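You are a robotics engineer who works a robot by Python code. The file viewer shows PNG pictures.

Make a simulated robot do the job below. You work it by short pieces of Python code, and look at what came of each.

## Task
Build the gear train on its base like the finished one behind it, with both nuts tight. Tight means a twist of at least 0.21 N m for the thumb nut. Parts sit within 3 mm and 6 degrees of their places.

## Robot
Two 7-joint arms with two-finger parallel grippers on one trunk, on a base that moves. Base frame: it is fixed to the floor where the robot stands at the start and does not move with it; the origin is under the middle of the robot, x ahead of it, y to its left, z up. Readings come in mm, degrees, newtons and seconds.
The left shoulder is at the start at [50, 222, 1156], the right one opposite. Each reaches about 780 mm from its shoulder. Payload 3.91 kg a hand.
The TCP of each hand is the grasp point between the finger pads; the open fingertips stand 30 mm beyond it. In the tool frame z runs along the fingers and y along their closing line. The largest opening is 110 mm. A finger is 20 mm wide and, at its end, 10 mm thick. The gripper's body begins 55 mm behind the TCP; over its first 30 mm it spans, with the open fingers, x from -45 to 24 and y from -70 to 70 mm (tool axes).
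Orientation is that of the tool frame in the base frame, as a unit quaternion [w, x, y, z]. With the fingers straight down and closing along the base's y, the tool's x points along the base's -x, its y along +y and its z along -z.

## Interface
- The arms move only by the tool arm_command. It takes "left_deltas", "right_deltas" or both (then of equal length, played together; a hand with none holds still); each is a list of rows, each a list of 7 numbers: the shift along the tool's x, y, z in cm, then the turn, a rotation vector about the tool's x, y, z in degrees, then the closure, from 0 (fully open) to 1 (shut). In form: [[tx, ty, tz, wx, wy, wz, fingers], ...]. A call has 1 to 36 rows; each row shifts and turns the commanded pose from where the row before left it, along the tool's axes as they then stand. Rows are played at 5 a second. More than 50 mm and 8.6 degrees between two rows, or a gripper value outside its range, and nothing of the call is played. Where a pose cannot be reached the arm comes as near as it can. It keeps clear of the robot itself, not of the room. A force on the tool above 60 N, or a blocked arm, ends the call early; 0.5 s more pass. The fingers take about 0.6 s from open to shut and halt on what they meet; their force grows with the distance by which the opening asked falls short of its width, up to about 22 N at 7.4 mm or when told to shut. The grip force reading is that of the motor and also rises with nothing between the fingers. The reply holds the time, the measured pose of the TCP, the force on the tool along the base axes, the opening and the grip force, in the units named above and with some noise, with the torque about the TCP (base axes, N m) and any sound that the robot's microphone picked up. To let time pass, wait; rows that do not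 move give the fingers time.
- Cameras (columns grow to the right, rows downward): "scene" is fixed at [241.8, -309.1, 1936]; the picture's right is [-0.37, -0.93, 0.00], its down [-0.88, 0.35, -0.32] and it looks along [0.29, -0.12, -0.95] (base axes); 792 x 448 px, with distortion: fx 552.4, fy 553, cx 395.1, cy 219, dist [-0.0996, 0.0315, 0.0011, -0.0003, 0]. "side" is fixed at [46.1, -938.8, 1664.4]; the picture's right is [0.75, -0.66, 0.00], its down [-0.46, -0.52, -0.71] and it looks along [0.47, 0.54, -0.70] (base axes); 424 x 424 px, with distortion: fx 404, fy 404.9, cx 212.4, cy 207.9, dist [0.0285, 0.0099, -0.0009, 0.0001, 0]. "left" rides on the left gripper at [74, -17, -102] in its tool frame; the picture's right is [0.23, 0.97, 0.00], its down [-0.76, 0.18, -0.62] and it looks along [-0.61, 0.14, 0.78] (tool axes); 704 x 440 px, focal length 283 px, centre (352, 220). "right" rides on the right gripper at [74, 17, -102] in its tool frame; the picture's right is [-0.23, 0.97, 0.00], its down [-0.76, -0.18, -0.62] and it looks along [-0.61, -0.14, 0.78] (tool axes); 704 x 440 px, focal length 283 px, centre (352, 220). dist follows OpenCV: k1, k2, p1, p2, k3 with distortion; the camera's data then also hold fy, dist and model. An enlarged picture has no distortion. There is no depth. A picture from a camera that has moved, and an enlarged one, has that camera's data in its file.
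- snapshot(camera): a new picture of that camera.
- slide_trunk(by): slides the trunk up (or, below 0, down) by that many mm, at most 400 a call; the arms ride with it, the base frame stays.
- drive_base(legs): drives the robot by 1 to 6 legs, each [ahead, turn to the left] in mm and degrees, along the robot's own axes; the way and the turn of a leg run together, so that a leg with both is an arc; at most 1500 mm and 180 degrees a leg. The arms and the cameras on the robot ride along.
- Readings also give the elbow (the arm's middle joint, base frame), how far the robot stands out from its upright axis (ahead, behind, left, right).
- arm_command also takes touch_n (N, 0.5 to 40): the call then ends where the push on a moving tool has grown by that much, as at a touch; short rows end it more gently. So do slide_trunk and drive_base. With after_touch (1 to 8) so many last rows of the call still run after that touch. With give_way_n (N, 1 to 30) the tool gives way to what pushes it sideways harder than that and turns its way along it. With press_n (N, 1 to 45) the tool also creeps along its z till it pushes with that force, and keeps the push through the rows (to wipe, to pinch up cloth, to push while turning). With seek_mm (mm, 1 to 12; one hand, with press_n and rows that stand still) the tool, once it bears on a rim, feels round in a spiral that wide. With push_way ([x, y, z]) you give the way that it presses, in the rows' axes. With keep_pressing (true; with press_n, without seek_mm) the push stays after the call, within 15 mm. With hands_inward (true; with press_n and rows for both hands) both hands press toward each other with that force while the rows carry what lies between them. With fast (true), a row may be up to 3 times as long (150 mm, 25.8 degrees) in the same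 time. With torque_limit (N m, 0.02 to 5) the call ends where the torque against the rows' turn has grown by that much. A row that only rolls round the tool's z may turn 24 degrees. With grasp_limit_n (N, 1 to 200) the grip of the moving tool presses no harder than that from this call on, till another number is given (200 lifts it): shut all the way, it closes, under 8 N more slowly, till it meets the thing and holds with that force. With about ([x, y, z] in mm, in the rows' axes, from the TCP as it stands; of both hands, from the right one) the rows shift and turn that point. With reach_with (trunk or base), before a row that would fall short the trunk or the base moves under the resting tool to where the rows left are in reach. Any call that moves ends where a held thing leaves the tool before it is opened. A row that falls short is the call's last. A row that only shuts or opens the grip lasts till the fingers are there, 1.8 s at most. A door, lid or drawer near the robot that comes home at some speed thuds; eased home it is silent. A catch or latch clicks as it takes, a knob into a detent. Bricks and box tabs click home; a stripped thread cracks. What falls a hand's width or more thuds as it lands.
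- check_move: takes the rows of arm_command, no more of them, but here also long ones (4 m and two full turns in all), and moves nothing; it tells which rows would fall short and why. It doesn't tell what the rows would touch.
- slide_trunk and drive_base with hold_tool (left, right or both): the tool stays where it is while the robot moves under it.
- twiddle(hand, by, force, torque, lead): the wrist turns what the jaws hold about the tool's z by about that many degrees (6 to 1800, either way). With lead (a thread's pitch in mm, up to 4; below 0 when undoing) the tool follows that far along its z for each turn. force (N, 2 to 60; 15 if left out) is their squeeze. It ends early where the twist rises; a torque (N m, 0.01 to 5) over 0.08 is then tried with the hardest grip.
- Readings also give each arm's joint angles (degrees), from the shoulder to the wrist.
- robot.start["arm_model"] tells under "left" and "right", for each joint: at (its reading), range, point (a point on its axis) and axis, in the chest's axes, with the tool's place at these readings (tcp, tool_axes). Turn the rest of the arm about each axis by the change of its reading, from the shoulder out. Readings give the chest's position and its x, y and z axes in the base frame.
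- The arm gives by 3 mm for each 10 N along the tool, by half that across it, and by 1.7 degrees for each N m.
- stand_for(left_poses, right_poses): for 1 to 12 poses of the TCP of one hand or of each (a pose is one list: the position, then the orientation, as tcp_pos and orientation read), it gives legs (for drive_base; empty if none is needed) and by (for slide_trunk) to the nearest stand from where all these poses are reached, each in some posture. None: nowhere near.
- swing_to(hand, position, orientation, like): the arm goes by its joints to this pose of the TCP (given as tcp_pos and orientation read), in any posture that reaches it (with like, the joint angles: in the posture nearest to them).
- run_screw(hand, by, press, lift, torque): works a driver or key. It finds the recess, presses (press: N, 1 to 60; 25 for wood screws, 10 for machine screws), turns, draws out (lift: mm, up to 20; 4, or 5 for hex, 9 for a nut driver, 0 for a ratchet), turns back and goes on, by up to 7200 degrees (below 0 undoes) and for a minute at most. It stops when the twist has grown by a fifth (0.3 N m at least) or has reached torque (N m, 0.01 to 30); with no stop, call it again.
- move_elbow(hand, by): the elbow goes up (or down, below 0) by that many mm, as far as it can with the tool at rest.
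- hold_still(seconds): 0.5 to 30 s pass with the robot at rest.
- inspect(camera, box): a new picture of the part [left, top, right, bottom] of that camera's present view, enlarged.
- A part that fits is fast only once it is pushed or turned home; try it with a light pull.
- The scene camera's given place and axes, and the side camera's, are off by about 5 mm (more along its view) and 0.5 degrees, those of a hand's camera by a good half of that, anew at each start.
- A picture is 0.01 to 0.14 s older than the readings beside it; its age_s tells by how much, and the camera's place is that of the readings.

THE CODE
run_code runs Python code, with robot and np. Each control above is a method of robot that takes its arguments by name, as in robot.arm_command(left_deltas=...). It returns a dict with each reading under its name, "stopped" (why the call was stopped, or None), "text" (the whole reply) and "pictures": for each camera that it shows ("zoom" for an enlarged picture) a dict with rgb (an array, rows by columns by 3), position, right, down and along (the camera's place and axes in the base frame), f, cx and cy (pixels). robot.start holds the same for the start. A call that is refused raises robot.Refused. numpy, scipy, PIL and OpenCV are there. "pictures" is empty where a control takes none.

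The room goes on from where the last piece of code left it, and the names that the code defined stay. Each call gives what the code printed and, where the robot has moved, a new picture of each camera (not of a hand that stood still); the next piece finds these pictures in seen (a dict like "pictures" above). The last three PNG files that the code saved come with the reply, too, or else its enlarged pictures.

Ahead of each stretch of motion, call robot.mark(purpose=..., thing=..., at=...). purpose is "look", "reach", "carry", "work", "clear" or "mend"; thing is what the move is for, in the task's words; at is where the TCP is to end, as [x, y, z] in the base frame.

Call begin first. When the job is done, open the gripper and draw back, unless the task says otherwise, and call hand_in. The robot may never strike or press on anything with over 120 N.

Request:
begin()

```text
The code runs in /workdir/runs/start0.
time_s: 0.0
left_tcp_pos: [341.4, -0.3, 1187.3]
left_orientation: [0.0, 0.0, 1.0, 0.0]
left_ft_force: [-0.6, -0.2, -0.6]
left_torque: [0.0, -0.02, 0.04]
left_gripper_width: 110.0
left_finger_force: 0.1
left_joint angles: [119.0, 14.1, -80.3, 94.1, -59.9, 103.2, -93.9]
left_elbow: [304.3, 276.5, 1300.5]
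right_tcp_pos: [280.2, -372.8, 1151.3]
right_orientation: [0.0, 0.001, 1.0, 0.002]
right_ft_force: [-1.1, 0.1, 0.1]
right_torque: [-0.01, 0.0, 0.02]
right_gripper_width: 109.9
right_finger_force: 0.0
right_joint angles: [17.7, 107.2, 11.8, 119.1, 120.2, -106.5, 32.7]
right_elbow: [40.0, -503.6, 1249.3]
trunk travel left (down, up): [-398.0, 84.0]
robot x, y, heading: [2.9, 0.3, 0.2]
stands out: [387.0, 293.0, 333.0, 576.0]
chest position: [0.5, 0.1, 1157.2]
chest axes: [[1.0, 0.0, 0.0], [0.0, 1.0, 0.0], [0.0, 0.0, 1.0]]
at 0 s; pictures: scene, right, left, side
```

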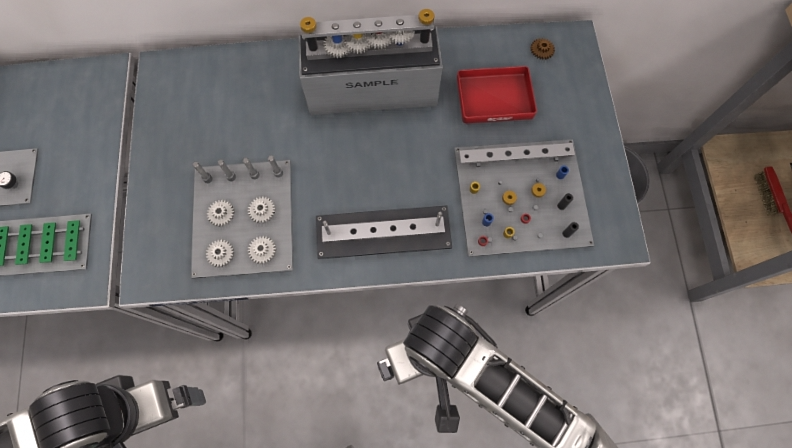

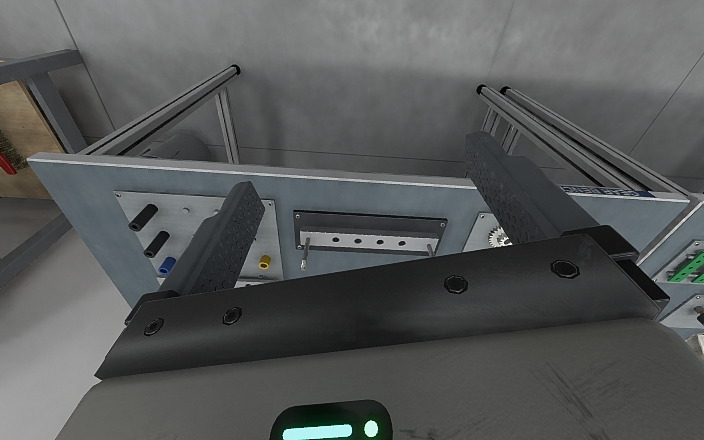

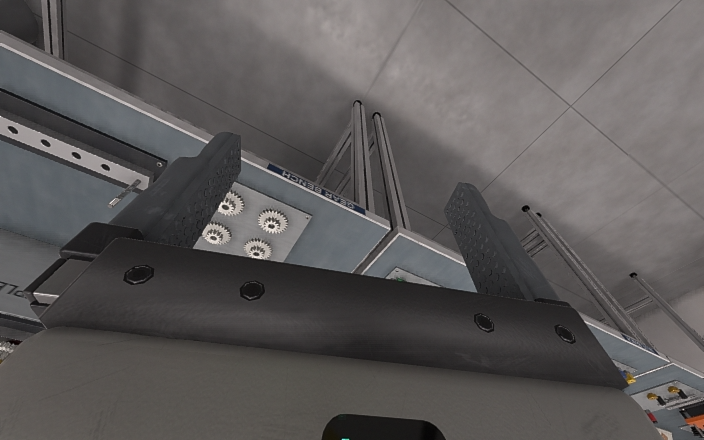

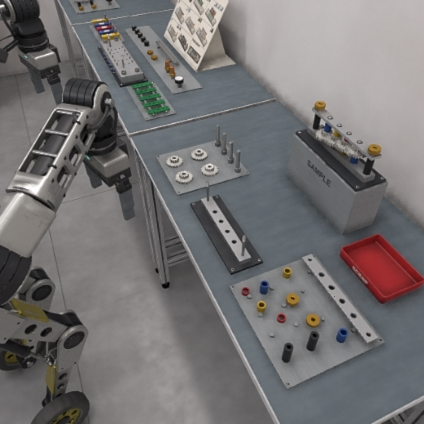

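```python
from PIL import Image
import json
print(robot.start.keys())
def save(p,name):
    Image.fromarray(p['rgb']).save(name)
def insp(cam,box,name=None):
    r=robot.inspect(camera=cam,box=box)
    p=r['pictures']['zoom']
    if name: save(p,name)
    return p
Z={}
Z['sc_sample']=insp('scene',[290,0,450,90],'a.png')
Z['sd_sample']=insp('side',[290,90,400,200],'b.png')
print({k:(v if k!='rgb' else v.shape) for k,v in Z['sc_sample'].items()})
print({k:(v if k!='rgb' else v.shape) for k,v in robot.start['pictures']['scene'].items()})
print(robot.start['arm_model'])
```

```text
dict_keys(['stopped', 'text', 'time_s', 'left_tcp_pos', 'left_orientation', 'left_ft_force', 'left_torque', 'left_gripper_width', 'left_finger_force', 'left_joint angles', 'left_elbow', 'right_tcp_pos', 'right_orientation', 'right_ft_force', 'right_torque', 'right_gripper_width', 'right_finger_force', 'right_joint angles', 'right_elbow', 'trunk travel left (down, up)', 'robot x, y, heading', 'stands out', 'chest position', 'chest axes', 'pictures', 'arm_model'])
{'position': array([ 241.8, -309.1, 1936. ]), 'right': array([-0.3738, -0.9275,  0.    ]), 'down': array([-0.8794,  0.3544, -0.318 ]), 'along': array([ 0.295 , -0.1189, -0.9481]), 'f': 2641.5, 'cx': 518.5, 'cy': 1067.3, 'age_s': 0.059, 'rgb': (447, 792, 3)}
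{'position': array([ 241.8, -309.1, 1936. ]), 'right': array([-0.3738, -0.9275,  0.    ]), 'down': array([-0.8794,  0.3544, -0.318 ]), 'along': array([ 0.295 , -0.1189, -0.9481]), 'f': 552.4, 'cx': 395.1, 'cy': 219.0, 'fy': 553.0, 'dist': array([-0.0996,  0.0315,  0.0011, -0.0003,  0.    ]), 'model': 'radial', 'age_s': 0.059, 'rgb': (448, 792, 3)}
{'left': {'at': [119.0, 14.13, -80.29, 94.1, -59.95, 103.25, -93.91], 'range': [[-66.0, 170.0], [-23.0, 147.0], [-147.0, 147.0], [2.0, 144.0], [-164.0, 164.0], [-115.0, 115.0], [-172.0, 172.0]], 'point': [[50.0, 157.8, 0.0], [50.0, 222.2, 0.0], [125.7, 244.0, 42.0], [305.0, 275.8, 145.2], [328.3, 189.8, 176.1], [341.6, -0.3, 221.2], [341.6, -0.4, 166.2]], 'axis': [[0.0, -1.0, 0.0], [-0.4848, 0.0, 0.8746], [-0.8482, -0.2441, -0.4701], [0.5138, -0.1636, -0.8422], [-0.0678, 0.9708, -0.2299], [0.9976, 0.0697, 0.0004], [-0.0005, 0.0008, 1.0]], 'slides': [False, False, False, False, False, False, False], 'tcp': [341.7, -0.5, 31.2], 'tool_axes': [[-1.0, -0.0015, -0.0005], [-0.0015, 1.0, -0.0008], [0.0005, -0.0008, -1.0]]}, 'right': {'at': [17.67, 107.24, 11.75, 119.13, 120.17, -106.45, 32.72], 'range': [[-66.0, 170.0], [-23.0, 147.0], [-147.0, 147.0], [2.0, 144.0], [-164.0, 164.0], [-115.0, 115.0], [-172.0, 172.0]], 'point': [[50.0, -157.8, 0.0], [50.0, -222.2, 0.0], [42.0, -307.5, 25.2], [40.7, -505.3, 93.7], [122.0, -473.7, 129.5], [280.1, -372.3, 185.1], [280.1, -372.3, 130.1]], 'axis': [[0.0, -1.0, 0.0], [-0.9528, 0.0, -0.3036], [-0.09, -0.9551, 0.2823], [-0.478, 0.2901, 0.8291], [0.8071, 0.5176, 0.2842], [0.54, -0.8417, -0.0004], [0.0006, 0.0009, -1.0]], 'slides': [False, False, False, False, False, False, False], 'tcp': [280.2, -372.1, -4.9], 'tool_axes': [[-1.0, 0.0006, -0.0006], [0.0006, 1.0, 0.0009], [0.0006, 0.0009, -1.0]]}}
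at 0 s; pictures: a.png, b.png
```

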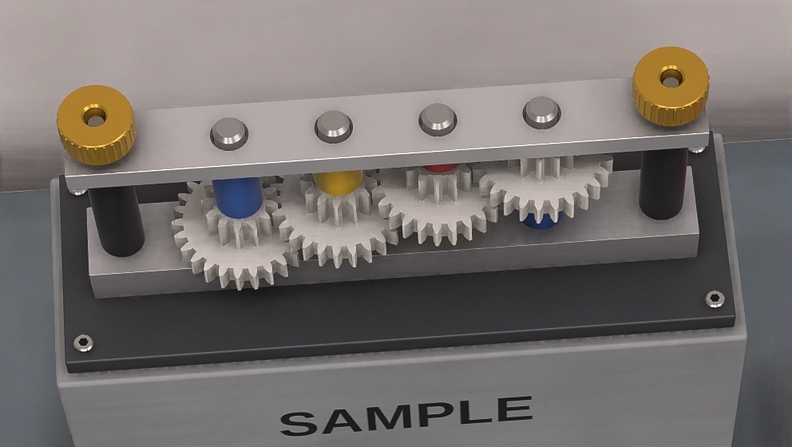

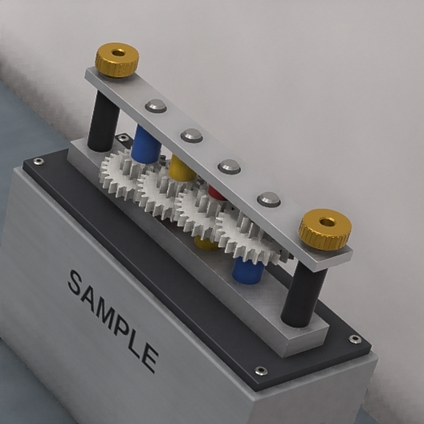

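```python
Z['sc_left']=insp('scene',[170,150,310,285],'a.png')
Z['sc_base']=insp('scene',[310,195,460,270],'b.png')
Z['sc_right']=insp('scene',[445,135,605,260],'c.png')
```

```text
at 0 s; pictures: a.png, b.png, c.png
```

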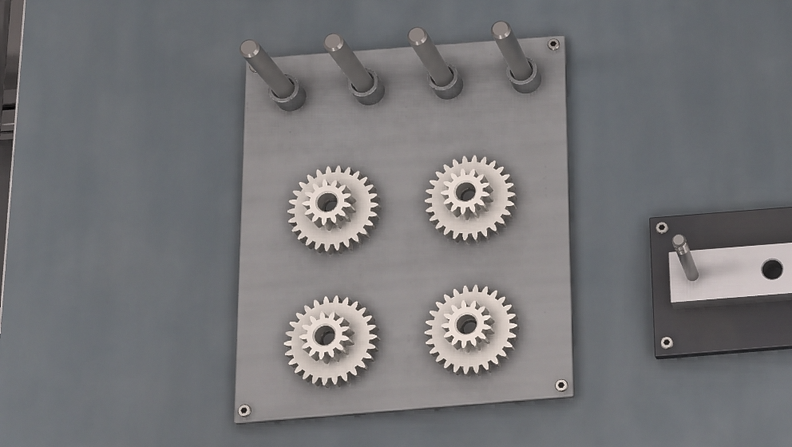

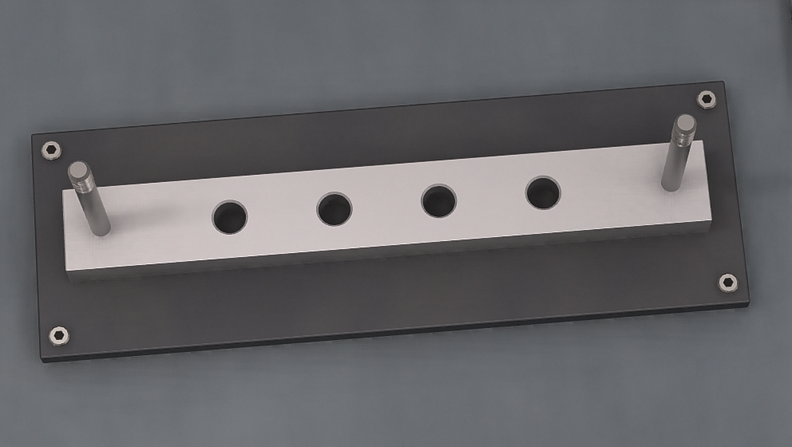

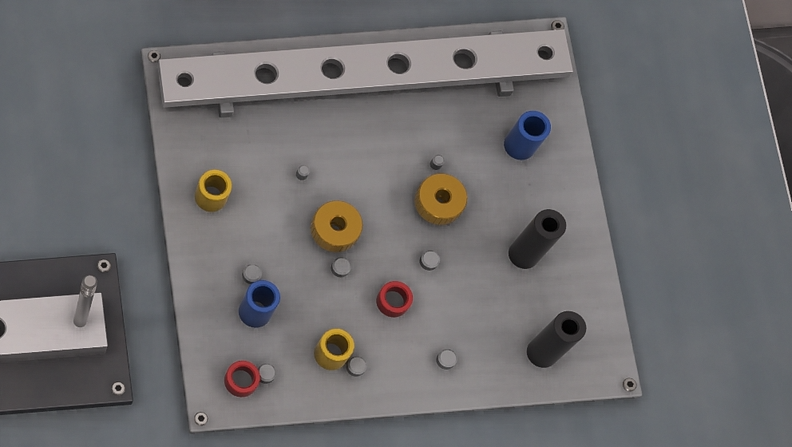

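```python
Z['sd_left']=insp('side',[155,115,255,205],'a.png')
Z['sd_base']=insp('side',[180,180,275,280],'b.png')
Z['sd_right']=insp('side',[228,245,388,395],'c.png')
```

```text
at 0 s; pictures: a.png, b.png, c.png
```

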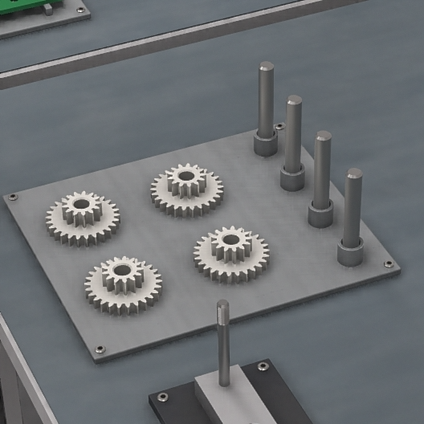

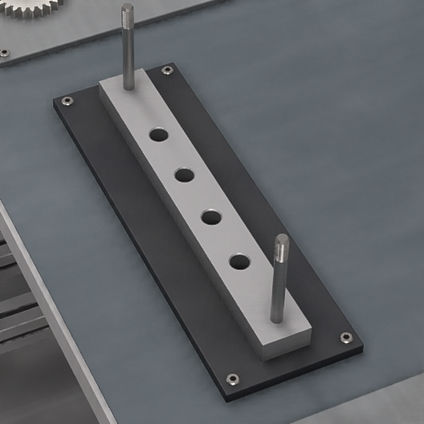

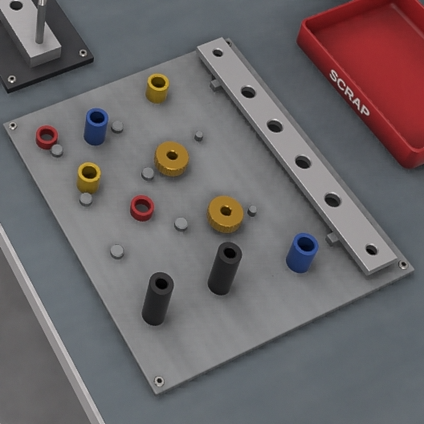

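```python
Z['sd_s1']=insp('side',[300,98,360,158],'a.png')
Z['sd_s2']=insp('side',[330,125,390,185],'b.png')
Z['sc_s1']=insp('scene',[310,10,420,72],'c.png')
```

```text
at 0 s; pictures: a.png, b.png, c.png
```

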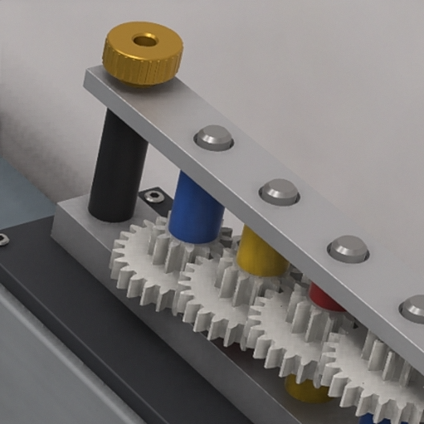

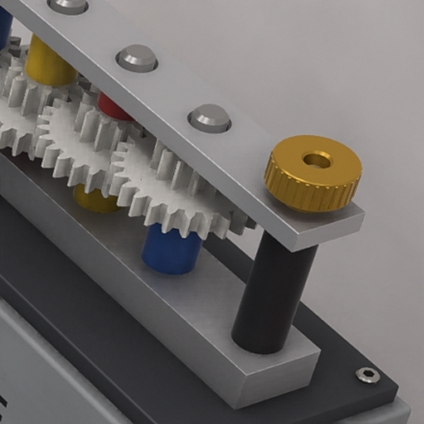

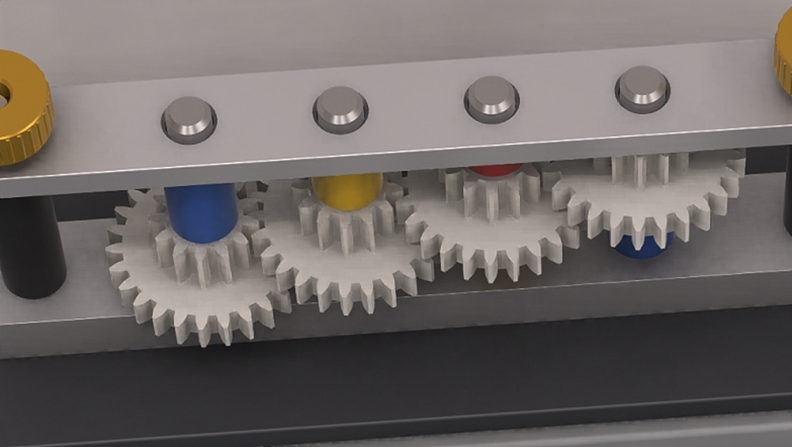

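```python
import cv2
from scipy.spatial.transform import Rotation as Rot
from scipy.optimize import least_squares
np.set_printoptions(precision=2,suppress=True,linewidth=160)
def Rcam(p):
    M=np.array([p['right'],p['down'],p['along']],float).T
    U,S,Vt=np.linalg.svd(M); return U@Vt
def nrm(p,u,v):
    if 'dist' in p and p['dist'] is not None:
        K=np.array([[p['f'],0,p['cx']],[0,p.get('fy',p['f']),p['cy']],[0,0,1]])
        q=cv2.undistortPoints(np.array([[[u,v]]],float),K,np.array(p['dist']))[0,0]
        return np.array([q[0],q[1],1.])
    return np.array([(u-p['cx'])/p['f'],(v-p['cy'])/p.get('fy',p['f']),1.])
def ray(p,u,v):
    d=Rcam(p)@nrm(p,u,v); return np.array(p['position'],float),d/np.linalg.norm(d)
def tri(*obs):
    A=np.zeros((3,3));b=np.zeros(3);rs=[]
    for p,u,v in obs:
        o,d=ray(p,u,v);M=np.eye(3)-np.outer(d,d);A+=M;b+=M@o;rs.append((o,M))
    X=np.linalg.solve(A,b)
    return X,[np.linalg.norm(M@(X-o)) for o,M in rs]
def atz(p,u,v,z):
    o,d=ray(p,u,v);return o+d*(z-o[2])/d[2]
def proj(p,X):
    q=(np.atleast_2d(X)-p['position'])@Rcam(p)
    x=q[:,0]/q[:,2];y=q[:,1]/q[:,2]
    if 'dist' in p and p['dist'] is not None:
        k1,k2,p1,p2,k3=p['dist'];r2=x*x+y*y;k=1+k1*r2+k2*r2**2+k3*r2**3
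        x,y=x*k+2*p1*x*y+p2*(r2+2*x*x),y*k+p1*(r2+2*y*y)+2*p2*x*y
    out=np.stack([p['cx']+p['f']*x,p['cy']+p.get('fy',p['f'])*y],1)
    return out[0] if np.ndim(X)==1 else out
PT={
'h1':(('sc_base',230,217),('sd_base',158.5,134.5)),
'h2':(('sc_base',334,209),('sd_base',184,175)),
'h3':(('sc_base',438.5,201),('sd_base',211,217)),
'h4':(('sc_base',543,192.5),('sd_base',239.5,262)),
'stL':(('sc_base',78.5,168.5),('sd_base',127.5,6)),
'stR':(('sc_base',686,121.5),('sd_base',282,238.5)),
'bs1':(('sc_base',51,150),('sd_base',67.5,100.5)),
'bs2':(('sc_base',707,99),('sd_base',346,337.5)),
'bs3':(('sc_base',728.5,282.5),('sd_base',232.5,379.5)),
'bs4':(('sc_base',59,335),('sd_base',67.5,100.5)),
'sh1':(('sc_left',249,47),('sd_left',266,65)),
'sh2':(('sc_left',333,40.5),('sd_left',294.5,99)),
'sh3':(('sc_left',417,34),('sd_left',324,134.5)),
'sh4':(('sc_left',501,28),('sd_left',354,172.5)),
'g1':(('sc_left',327,202),('sd_left',186,176)),
'g2':(('sc_left',465.5,191.5),('sd_left',231,239.5)),
'g3':(('sc_left',324,335),('sd_left',81.5,204)),
'g4':(('sc_left',467,324),('sd_left',122,270)),
'ls1':(('sc_left',244,410.5),('sd_left',13,197)),
'ls2':(('sc_left',561,385),('sd_left',99.5,349.5)),
'ls3':(('sc_left',553,44),('sd_left',388.5,264)),
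'rs1':(('sc_right',201,418),('sd_right',13,126)),
'rs2':(('sc_right',630,384),('sd_right',159.5,381)),
'rs3':(('sc_right',558,25),('sd_right',402.5,264.5)),
'yelA':(('sc_right',215,185),('sd_right',157.5,81.5)),
'yelB':(('sc_right',336,345),('sd_right',88.5,171)),
'bluA':(('sc_right',262.5,296),('sd_right',96,116)),
'bluB':(('sc_right',534,126),('sd_right',306,242.5)),
'redA':(('sc_right',243,377),('sd_right',46.5,134)),
'redB':(('sc_right',395,297),('sd_right',142,205)),
'nutA':(('sc_right',338,222),('sd_right',172,155)),
'nutB':(('sc_right',443,196),('sd_right',226,210)),
'postA':(('sc_right',550,224),('sd_right',230,252.5)),
'postB':(('sc_right',570,327),('sd_right',161,283.5)),
'br0':(('sc_right',185,79),('sd_right',218,52)),
'br1':(('sc_right',266,73.5),('sd_right',248.5,92)),
'br2':(('sc_right',332.5,68.5),('sd_right',275,126)),
'br3':(('sc_right',399,63.5),('sd_right',303,162)),
'br4':(('sc_right',465,58.5),('sd_right',333,199.5)),
'br5':(('sc_right',545.5,52.5),('sd_right',372,250)),
'sN1':(('sc_sample',94,116),('sd_sample',117.5,53.5)),
'sN2':(('sc_sample',671.5,77),('sd_sample',327.5,222)),
'sS1':(('sc_sample',228,129),('sd_sample',155.5,103)),
'sS4':(('sc_sample',542,108),('sd_sample',269,197)),
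}
PT['bs1']=(('sc_base',51,150),('sd_base',167,70))
for k,v in PT.items():
    X,e=tri(*[(Z[a],u,w) for a,u,w in v]);print(k,X,np.array(e))
```

```text
h1 [ 575.42 -353.61  879.54] [2.24 2.24]
h2 [ 563.52 -391.37  879.48] [2.37 2.37]
h3 [ 551.44 -429.37  880.08] [2.37 2.37]
h4 [ 539.59 -467.49  879.95] [2.54 2.54]
stL [ 590.08 -306.86  950.62] [2.13 2.13]
stR [ 524.31 -514.11  952.1 ] [2.85 2.85]
bs1 [ 631.75 -299.32  864.4 ] [2.25 2.25]
bs2 [ 554.67 -543.37  866.6 ] [2.73 2.73]
bs3 [ 483.45 -521.36  866.61] [2.65 2.65]
bs4 [ 560.8  -277.55  864.53] [1.92 1.92]
sh1 [ 807.17 -106.88  937.96] [2.02 2.02]
sh2 [ 792.26 -155.23  938.09] [2.01 2.01]
sh3 [ 776.84 -203.72  938.86] [2.13 2.13]
sh4 [ 760.84 -252.02  939.52] [2.55 2.55]
g1 [ 720.88 -111.87  878.01] [1.89 1.89]
g2 [ 694.81 -194.06  879.01] [1.94 1.94]
g3 [639.32 -86.36 877.63] [1.5 1.5]
g4 [ 612.48 -169.28  879.68] [1.76 1.76]
ls1 [618.87 -23.97 858.87] [1.22 1.22]
ls2 [ 560.34 -208.4   860.8 ] [2.04 2.04]
ls3 [ 778.36 -275.54  861.02] [2.55 2.55]
rs1 [ 450.25 -558.27  864.22] [2.67 2.67]
rs2 [ 376.12 -793.    866.57] [3.1 3.1]
rs3 [ 593.   -860.72  865.64] [3.98 3.98]
yelA [ 570.69 -618.96  883.81] [3.04 3.04]
yelB [ 456.64 -642.    884.21] [2.72 2.72]
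bluA [ 495.89 -612.64  894.61] [3. 3.]
bluB [ 531.72 -803.04  894.88] [2.84 2.84]
redA [ 461.48 -588.14  873.81] [2.58 2.58]
redB [ 472.17 -689.44  873.25] [2.92 2.92]
nutA [ 524.09 -676.6   879.73] [3.25 3.25]
nutB [ 515.97 -740.14  880.68] [2.88 2.88]
postA [ 469.14 -773.72  915.57] [3.07 3.07]
postB [ 411.08 -755.65  915.8 ] [3.04 3.04]
br0 [ 640.66 -631.94  879.74] [2.79 2.79]
br1 [ 626.19 -678.42  878.67] [2.92 2.92]
br2 [ 614.12 -716.39  879.  ] [3.03 3.03]
br3 [ 602.01 -754.37  879.33] [3.17 3.17]
br4 [ 590.16 -792.16  879.93] [3.05 3.05]
br5 [ 575.87 -838.89  878.99] [3.21 3.21]
sN1 [ 907.15 -404.5  1105.85] [3.17 3.17]
sN2 [ 841.   -612.22 1107.66] [3.13 3.13]
sS1 [ 891.61 -451.19 1094.47] [3.19 3.19]
sS4 [ 855.54 -565.46 1094.62] [3.38 3.38]
at 0 s; pictures: none, as the robot has not moved
```

```python
S0=robot.start['pictures']
def zoom_at(cam,X,mag=6,name=None,ref=None):
    p=ref if ref is not None else (S0[cam] if cam in('scene','side') else robot.snapshot(camera=cam)['pictures'][cam])
    H,W=p['rgb'].shape[:2]
    u,v=proj(p,np.array(X,float));w,h=W/mag/2,H/mag/2
    u=min(max(u,w),W-w);v=min(max(v,h),H-h)
    return insp(cam,[int(round(u-w)),int(round(v-h)),int(round(u+w)),int(round(v+h))],name)
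def big(p,name,s=2,box=None):
    im=Image.fromarray(p['rgb'] if isinstance(p,dict) else p)
    if box: im=im.crop(box)
    im.resize((int(im.width*s),int(im.height*s)),Image.BICUBIC).save(name)
Z['sc_gears']=zoom_at('scene',[667,-140,870],6); big(Z['sc_gears'],'a.png',2,(150,0,650,447))
Z['sd_shafts']=zoom_at('side',[785,-180,900],7); big(Z['sd_shafts'],'b.png',2)
Z['sd_gears']=zoom_at('side',[667,-140,870],7); big(Z['sd_gears'],'c.png',2)
```

```text
at 0 s; pictures: a.png, b.png, c.png
```

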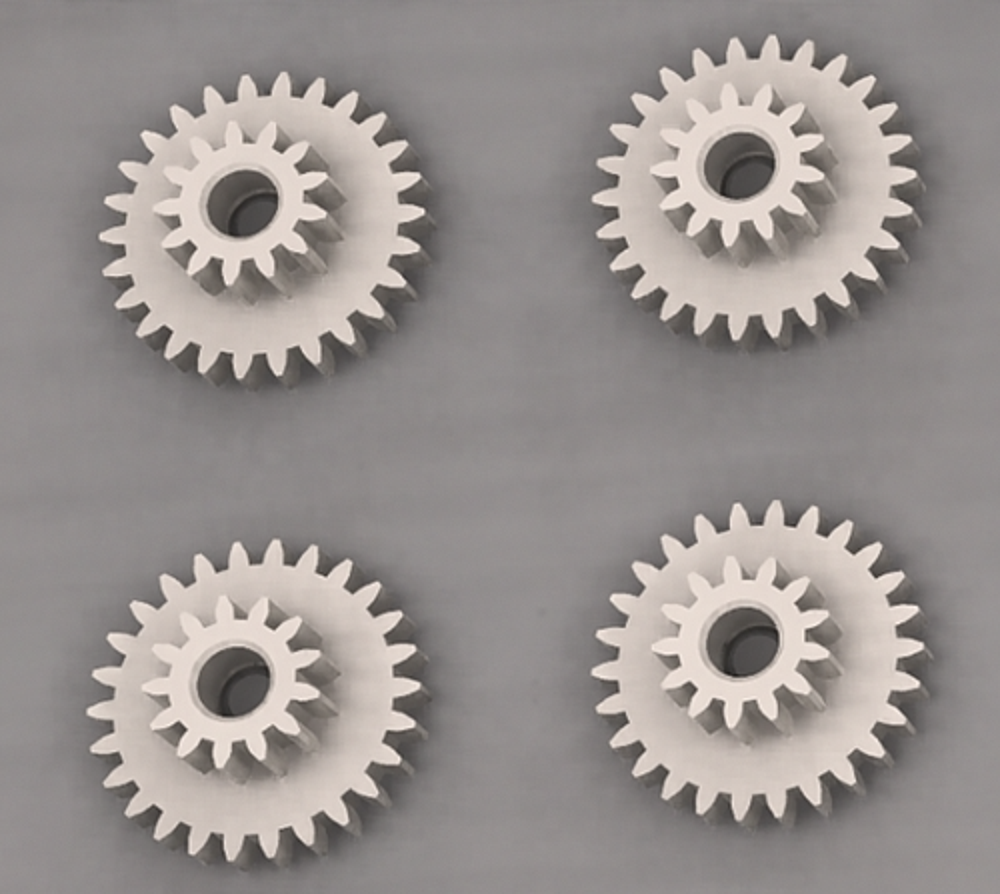

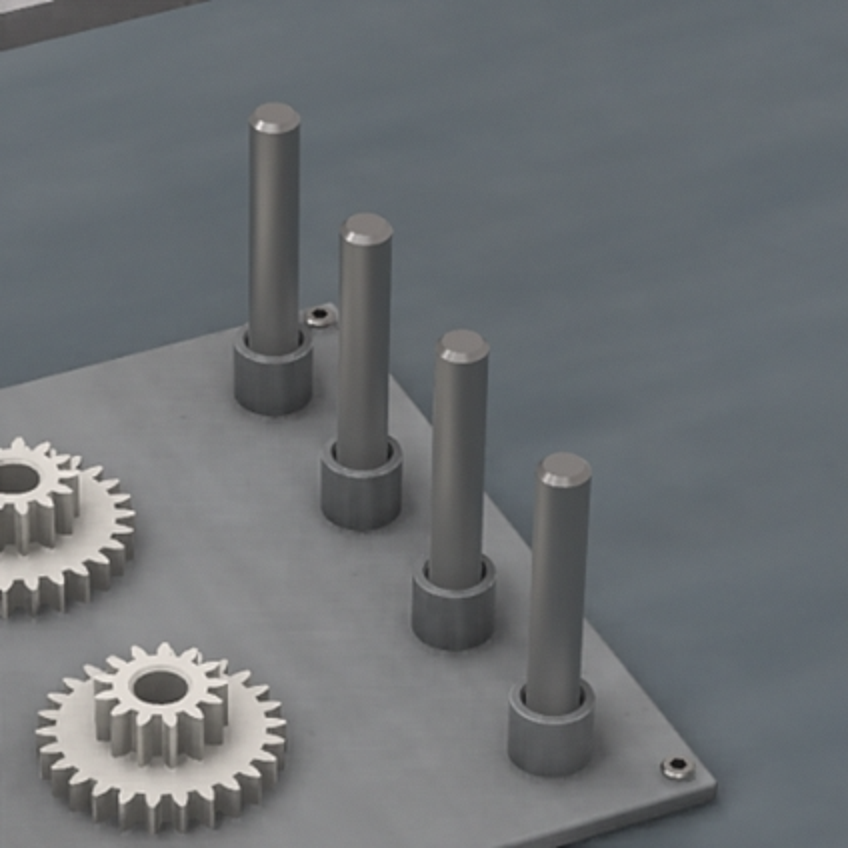

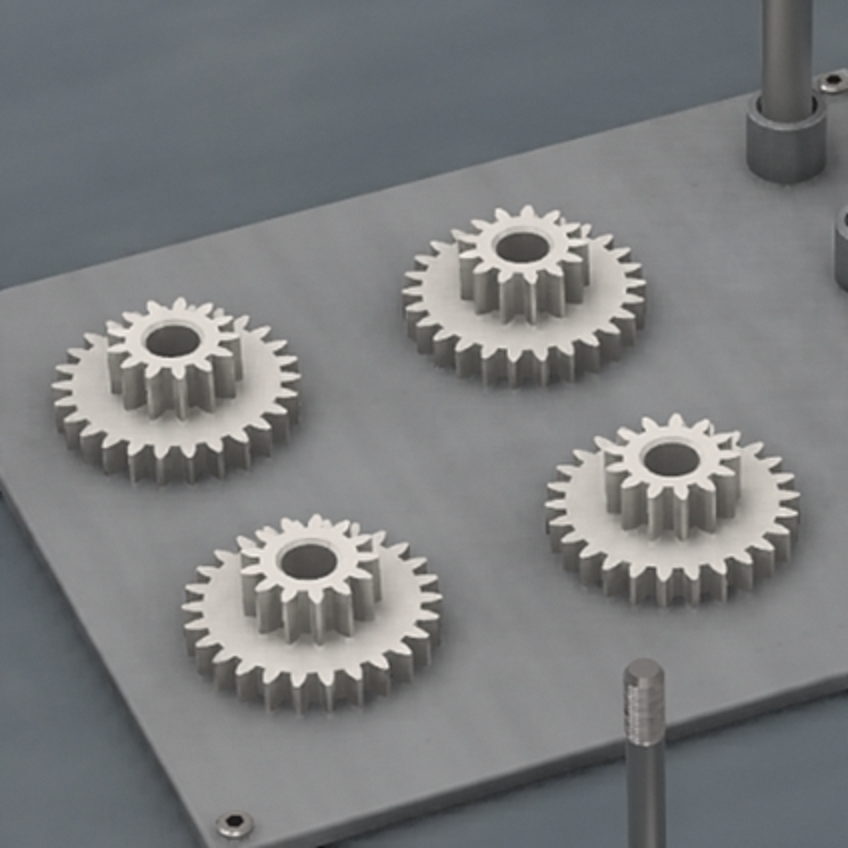

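```python
Z['r0_base']=insp('right',[285,190,455,290],'a.png')
Z['l0_gears']=insp('left',[180,175,330,270],'b.png')
Z['l0_base']=insp('left',[0,100,180,215],'c.png')
```

```text
at 0 s; pictures: a.png, b.png, c.png
```

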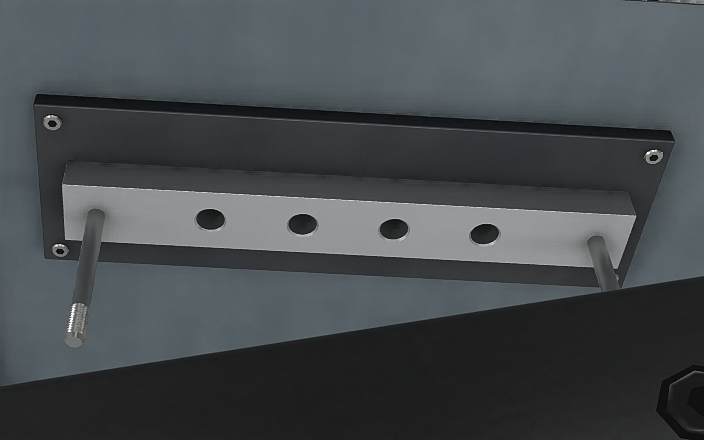

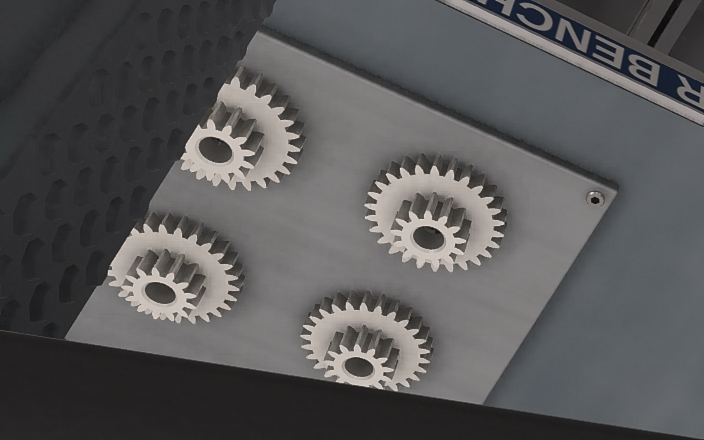

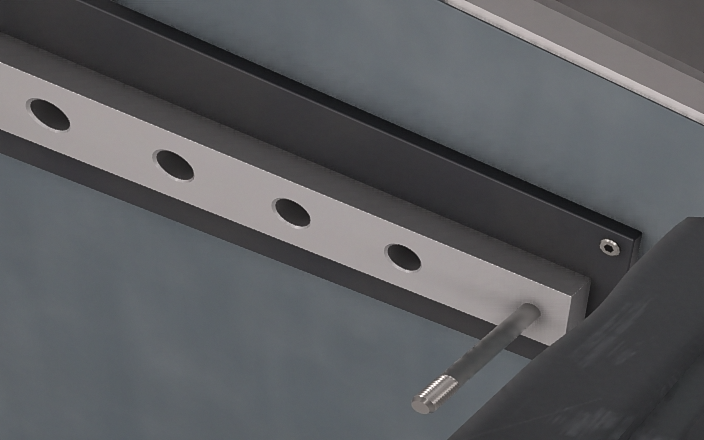

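```python
import time
t=time.time()
for i in range(5):
    r=robot.snapshot(camera='left');p=r['pictures']['left']
    print(p['position'],np.array(p['along'])*1000,np.array(p['right'])*1000,p['f'],p['cx'],p['cy'])
print(r.keys(),r['text'],time.time()-t)
print({k:(v if k!='rgb' else v.shape) for k,v in Z['l0_base'].items()})
for uv in [(118,306),(649,264),(592,20),(140,53)]:
    print(atz(S0['scene'],*uv,855))
```

```text
[ 268.3  -15.7 1289.7] [ 607.8  142.7 -781.2] [-229.4  973.3   -0.6] 283.3 352.0 220.0
[ 268.3  -15.7 1289.7] [ 607.8  142.7 -781.2] [-229.4  973.3   -0.6] 283.3 352.0 220.0
[ 268.3  -15.7 1289.7] [ 607.8  142.7 -781.2] [-229.4  973.3   -0.6] 283.3 352.0 220.0
[ 268.3  -15.7 1289.7] [ 607.8  142.7 -781.2] [-229.4  973.3   -0.6] 283.3 352.0 220.0
[ 268.3  -15.7 1289.7] [ 607.8  142.7 -781.2] [-229.4  973.3   -0.6] 283.3 352.0 220.0
dict_keys(['stopped', 'text', 'taken', 'pictures']) taken 3.2247328758239746
{'position': array([ 268.3,  -15.7, 1289.7]), 'right': array([-0.23,  0.97, -0.  ]), 'down': array([0.76, 0.18, 0.62]), 'along': array([ 0.61,  0.14, -0.78]), 'f': 1083.8, 'cx': 1346.8, 'cy': 459.1, 'age_s': 0.023, 'rgb': (440, 704, 3)}
[615.73 140.52 855.  ]
[ 293.44 -891.61  855.  ]
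[  870.77 -1076.09   855.  ]
[1189.63  -38.7   855.  ]
at 0 s; pictures: none, as the robot has not moved
```

```python
def q2R(q): return Rot.from_quat([q[1],q[2],q[3],q[0]]).as_matrix()
def R2q(R):
    x,y,z,w=Rot.from_matrix(R).as_quat();return [float(w),float(x),float(y),float(z)]
for h in('left','right'):
    p=S0[h];R=q2R(robot.start[h+'_orientation']);T=np.array(robot.start[h+'_tcp_pos'])
    print(h,robot.start[h+'_orientation'],T,R.T@(p['position']-T));print(np.round(1000*(R.T@Rcam(p)).T,1))
TH=np.radians(-17.5)
U=np.array([np.cos(TH),np.sin(TH),0]);V=np.array([-np.sin(TH),np.cos(TH),0]);EZ=np.array([0,0,1.])
def uv(X): return np.array([X@U,X@V,X[2]])
def xyz(u,v,z): return u*U+v*V+z*EZ
P0={k:tri(*[(Z[a],u,w) for a,u,w in v])[0] for k,v in PT.items()}
for k in P0: print(k,uv(P0[k]))
print(uv(np.array([615.73,140.52,855])),uv(np.array([293.44,-891.61,855])))
def Rdown(yaw): # yaw (deg) about base z from the default fingers-down pose
    return Rot.from_euler('z',yaw,degrees=True).as_matrix()@np.diag([-1.,1,-1])
def pose(X,yaw): return [float(a) for a in X]+R2q(Rdown(yaw))
for yl,yr in[(0,0),(-90,90),(90,-90)]:
    L=[pose(P0[k]+[0,0,25],-17.5+yl) for k in['sh1','sh4','g3','h1','h4']]
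    Rr=[pose(P0[k]+[0,0,25],-17.5+yr) for k in['stL','stR','br2','br3','bluB','postB','redA']]
    print(yl,yr,robot.stand_for(left_poses=L,right_poses=Rr)['text'])
```

```text
left [0.0, 0.0, 1.0, 0.0] [ 341.4   -0.3 1187.3] [  73.1  -15.4 -102.4]
[[ 229.4  973.3    0.6]
 [-760.3  179.5 -624.3]
 [-607.8  142.7  781.2]]
right [0.0, 0.001, 1.0, 0.002] [ 280.2 -372.8 1151.3] [  73.53   17.26 -102.43]
[[-225.2  974.3    2.7]
 [-761.5 -174.3 -624.3]
 [-607.8 -142.7  781.2]]
h1 [ 655.12 -164.21  879.54]
h2 [ 655.12 -203.81  879.48]
h3 [ 655.03 -243.67  880.08]
h4 [ 655.19 -283.6   879.95]
stL [ 655.04 -115.21  950.62]
stR [ 654.63 -332.65  952.1 ]
bs1 [692.52 -95.5  864.4 ]
bs2 [ 692.39 -351.43  866.6 ]
bs3 [ 617.85 -351.85  866.61]
bs4 [618.3  -96.07 864.53]
sh1 [801.95 140.79 937.96]
sh2 [802.27  90.19 938.09]
sh3 [802.15  39.31 938.86]
sh4 [801.41 -11.57 939.52]
g1 [721.16 110.09 878.01]
g2 [721.    23.86 879.01]
g3 [635.7  109.88 877.63]
g4 [635.03  22.73 879.68]
ls1 [597.44 163.24 858.87]
ls2 [597.07 -30.26 860.8 ]
ls3 [825.2  -28.73 861.02]
rs1 [ 597.29 -397.04  864.22]
rs2 [ 597.18 -643.2   866.57]
rs3 [ 824.37 -642.57  865.64]
yelA [ 730.4  -418.7   883.81]
yelB [ 628.56 -474.97  884.21]
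bluA [ 657.16 -435.16  894.61]
bluB [ 748.59 -605.99  894.88]
redA [ 616.97 -422.15  873.81]
redB [ 657.64 -515.55  873.25]
nutA [ 703.29 -487.68  879.73]
nutB [ 714.65 -550.73  880.68]
postA [ 680.09 -596.83  915.57]
postB [ 619.28 -597.06  915.8 ]
br0 [ 801.04 -410.04  879.74]
br1 [ 801.21 -458.72  878.67]
br2 [ 801.12 -498.56  879.  ]
br3 [ 800.99 -538.43  879.33]
br4 [ 801.05 -578.03  879.93]
br5 [ 801.48 -626.9   878.99]
sN1 [ 986.8  -113.   1105.85]
sN2 [ 986.17 -330.99 1107.66]
sS1 [ 986.02 -162.19 1094.47]
sS4 [ 985.98 -282.03 1094.62]
[544.98 319.17 855.  ] [ 547.97 -762.1   855.  ]
0 0 legs: [[0.0, -63.4], [335.4, 0.0], [0.0, 48.4]]
by: 0.0
-90 90 legs: [[0.0, -63.4], [335.4, 0.0], [0.0, 48.4]]
by: 0.0
90 -90 legs: [[0.0, -63.4], [335.4, 0.0], [0.0, 48.4]]
by: 0.0
at 0 s; pictures: scene, side
```

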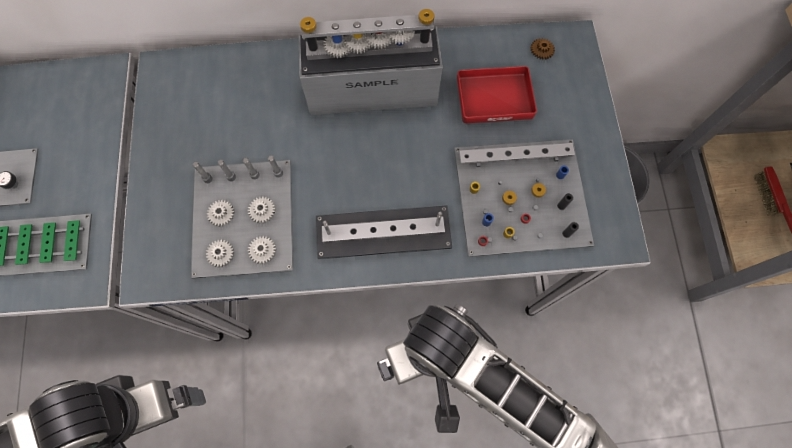

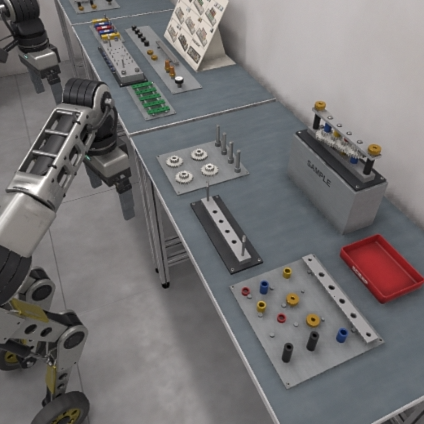

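```python
p=insp('side',[0,180,244,424]);big(p,'a.png',2)
p=insp('side',[60,100,180,220]);big(p,'b.png',2);Z['sd_rh']=p
p=insp('scene',[100,350,240,430]);big(p,'c.png',1.3);Z['sc_lh']=p
```

```text
at 0 s; pictures: a.png, b.png, c.png
```

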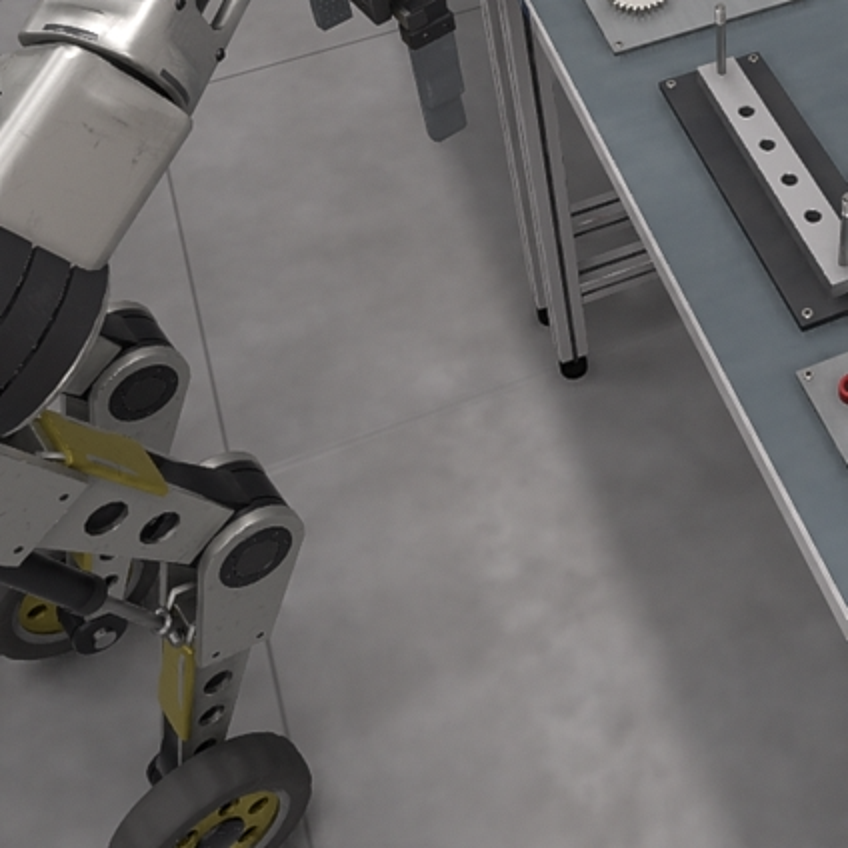

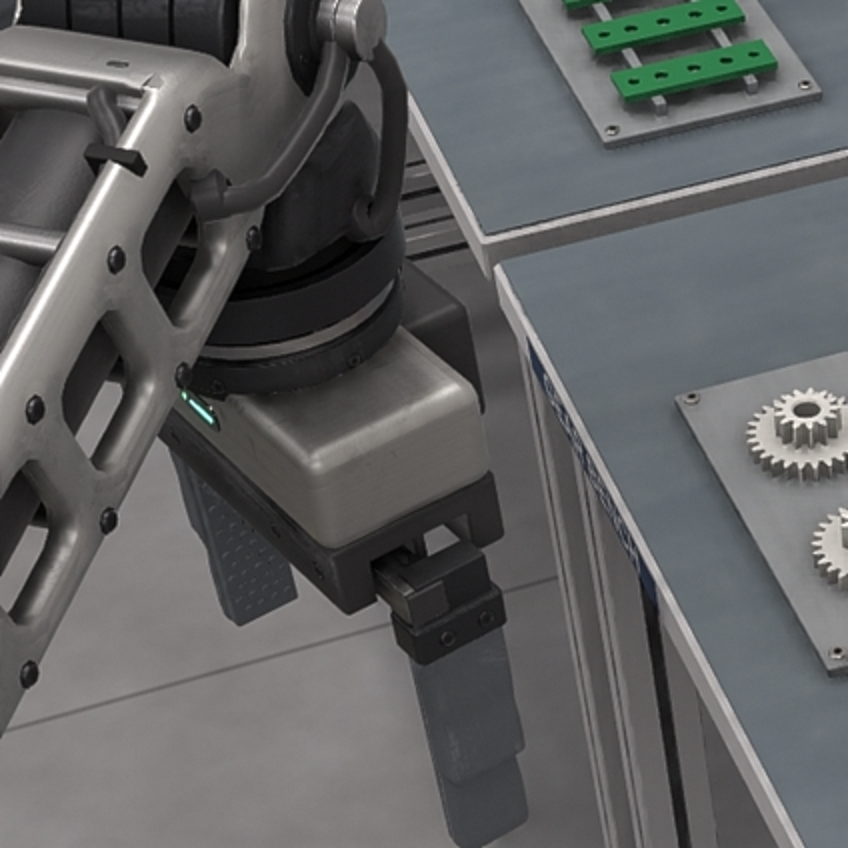

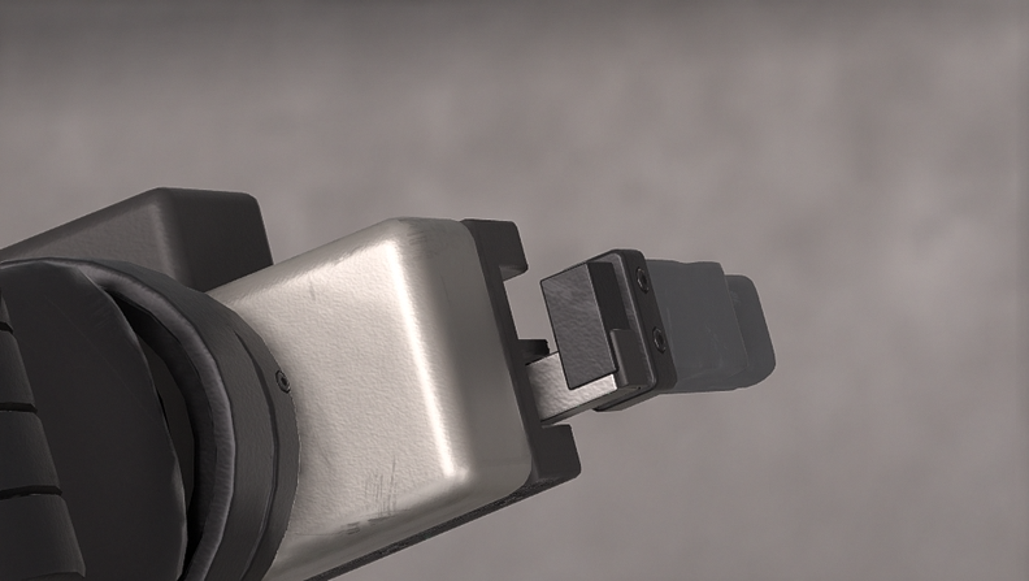

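```python
from scipy import ndimage as ndi
from scipy.optimize import minimize
def ortho(p,X,half=16,res=0.1):
    # picture: up = +U, left = +V
    n=int(round(2*half/res))+1;a=np.linspace(half,-half,n)
    uu,vv=np.meshgrid(a,a,indexing='ij')
    W=np.array(X)[None,:]+uu.reshape(-1,1)*U+vv.reshape(-1,1)*V
    q=proj(p,W).astype(np.float32)
    return cv2.remap(p['rgb'],q[:,0].reshape(n,n),q[:,1].reshape(n,n),cv2.INTER_CUBIC)
def fitc(p,X,r,search=4,dr=0.5,pol=0,arc=None,sig=None,res=0.1,label=''):
    X=np.array(X,float);half=r+dr+search+2
    im=ortho(p,X,half,res);n=im.shape[0];c=(n-1)/2;res=2*half/(n-1)
    mmpp=np.linalg.norm(X-p['position'])/p['f']
    s=(sig if sig else max(0.12,0.5*mmpp))/res
    f=np.sqrt(im.astype(float)+10)
    gy=np.stack([ndi.gaussian_filter(f[...,k],s,order=(1,0)) for k in range(3)],-1)
    gx=np.stack([ndi.gaussian_filter(f[...,k],s,order=(0,1)) for k in range(3)],-1)
    an=np.radians(np.arange(0,360,4.) if arc is None else np.concatenate([np.arange(a,b,3.) for a,b in arc])) # angle from +U toward +V
    dy,dx=-np.cos(an),-np.sin(an)
    def val(g):
        if pol==0: m=np.sqrt((g**2).mean(-1))
        else: m=np.maximum(pol*g.mean(-1),0)
        return np.sqrt(m+1e-4).mean(-1)
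    best=(-1,)
    g=np.arange(-search,search+.01,0.2)/res
    oy,ox=[a.ravel() for a in np.meshgrid(g,g,indexing='ij')]
    for rr in np.arange(r-dr,r+dr+.01,0.2):
        yy=np.rint(c+oy[:,None]+dy*rr/res).astype(int);xx=np.rint(c+ox[:,None]+dx*rr/res).astype(int)
        sc=val(gy[yy,xx]*dy[None,:,None]+gx[yy,xx]*dx[None,:,None]);i=sc.argmax()
        if sc[i]>best[0]: best=(sc[i],oy[i],ox[i],rr/res)
    def cost(q):
        rr=q[2] if dr>0 else r/res
        co=[c+q[0]+dy*rr,c+q[1]+dx*rr]
        G=np.stack([ndi.map_coordinates(gy[...,k],co,order=1)*dy+ndi.map_coordinates(gx[...,k],co,order=1)*dx for k in range(3)],-1)
        return -val(G)
    q0=np.array(best[1:]);o=minimize(cost,q0,method='Nelder-Mead',options=dict(initial_simplex=np.vstack([q0,q0+np.eye(3)]),xatol=.02,fatol=1e-6))
    q=o.x
    if dr==0:q[2]=r/res
    C=X-q[0]*res*U-q[1]*res*V
    vis=im.copy()
    for a,b in zip(c+q[0]+dy*q[2],c+q[1]+dx*q[2]): cv2.circle(vis,(int(round(b)),int(round(a))),1,(0,255,0),-1)
    vis=cv2.resize(vis,(220,220),interpolation=cv2.INTER_AREA);cv2.putText(vis,label,(3,14),0,.5,(255,0,255),1)
    return dict(C=C,r=q[2]*res,px=proj(p,C),vis=vis,score=-o.fun,p=p)
def montage(ims,name,cols=6):
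    ims=list(ims);cols=min(cols,len(ims))
    while len(ims)%cols: ims.append(np.zeros_like(ims[0]))
    Image.fromarray(np.vstack([np.hstack(ims[i:i+cols]) for i in range(0,len(ims),cols)])).save(name)
RAD={}
for k in PT:
    if k[0]=='h':RAD[k]=(6.6,.6,0)
    elif k[:2]=='st':RAD[k]=(3,.6,0)
    elif k[:2] in('bs','ls','rs'):RAD[k]=(1.6,.4,1)
    elif k[:2] in('sh','sS'):RAD[k]=(4.4,.6,0)
    elif k[0]=='g':RAD[k]=(6.4,.6,1)
    elif k[:3] in('yel','blu','red'):RAD[k]=(6.8,.6,1 if k[0]!='r' else 0)
    elif k[:3]=='nut' or k[:2]=='sN':RAD[k]=(4.6,.6,0)
    elif k[:4]=='post':RAD[k]=(4.6,.6,1)
    elif k in('br0','br5'):RAD[k]=(5.3,.6,1)
    else:RAD[k]=(7.2,.6,1)
FX={};ZP={}
for cam,i in(('scene',0),('side',1)):
    for k,v in PT.items():
        a,u,w=v[i];X=atz(Z[a],u,w,P0[k][2])
        p=None
        for pp in ZP.get(cam,[]):
            q=proj(pp,X);H,W=pp['rgb'].shape[:2]
            if 50<q[0]<W-50 and 50<q[1]<H-50:p=pp;break
        if p is None:
            p=zoom_at(cam,X,6);ZP.setdefault(cam,[]).append(p)
        r,dr,pol=RAD[k]
        FX[cam,k]=fitc(p,X,r,1.0,dr,pol,label=k)
    montage([FX[cam,k]['vis'] for k in PT],cam+'.png',8)
for k in PT: print(k,round(FX['scene',k]['r'],2),round(FX['side',k]['r'],2),end=' | ')
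```

```text
h1 6.09 5.95 | h2 6.08 5.99 | h3 6.09 5.99 | h4 6.09 5.99 | stL 3.06 3.01 | stR 3.06 3.06 | bs1 1.77 1.63 | bs2 1.74 1.68 | bs3 1.77 1.7 | bs4 1.75 1.68 | sh1 4.56 4.57 | sh2 4.58 5.14 | sh3 4.57 4.53 | sh4 4.57 4.5 | g1 6.17 5.97 | g2 6.15 6.01 | g3 6.16 6.0 | g4 6.16 5.99 | ls1 1.77 1.63 | ls2 1.75 1.65 | ls3 1.75 1.62 | rs1 1.75 1.71 | rs2 1.77 1.75 | rs3 1.75 1.74 | yelA 6.24 6.17 | yelB 6.23 6.19 | bluA 6.25 6.15 | bluB 6.23 6.15 | redA 7.09 6.32 | redB 6.23 6.33 | nutA 4.37 4.24 | nutB 4.38 4.28 | postA 4.22 4.2 | postB 4.2 4.2 | br0 4.33 4.25 | br1 6.38 6.28 | br2 6.38 6.31 | br3 6.41 6.3 | br4 6.36 6.3 | br5 4.36 4.29 | sN1 4.21 4.08 | sN2 4.24 4.12 | sS1 4.67 4.52 | sS4 4.69 6.13 |
at 0 s; pictures: scene.png, side.png
```

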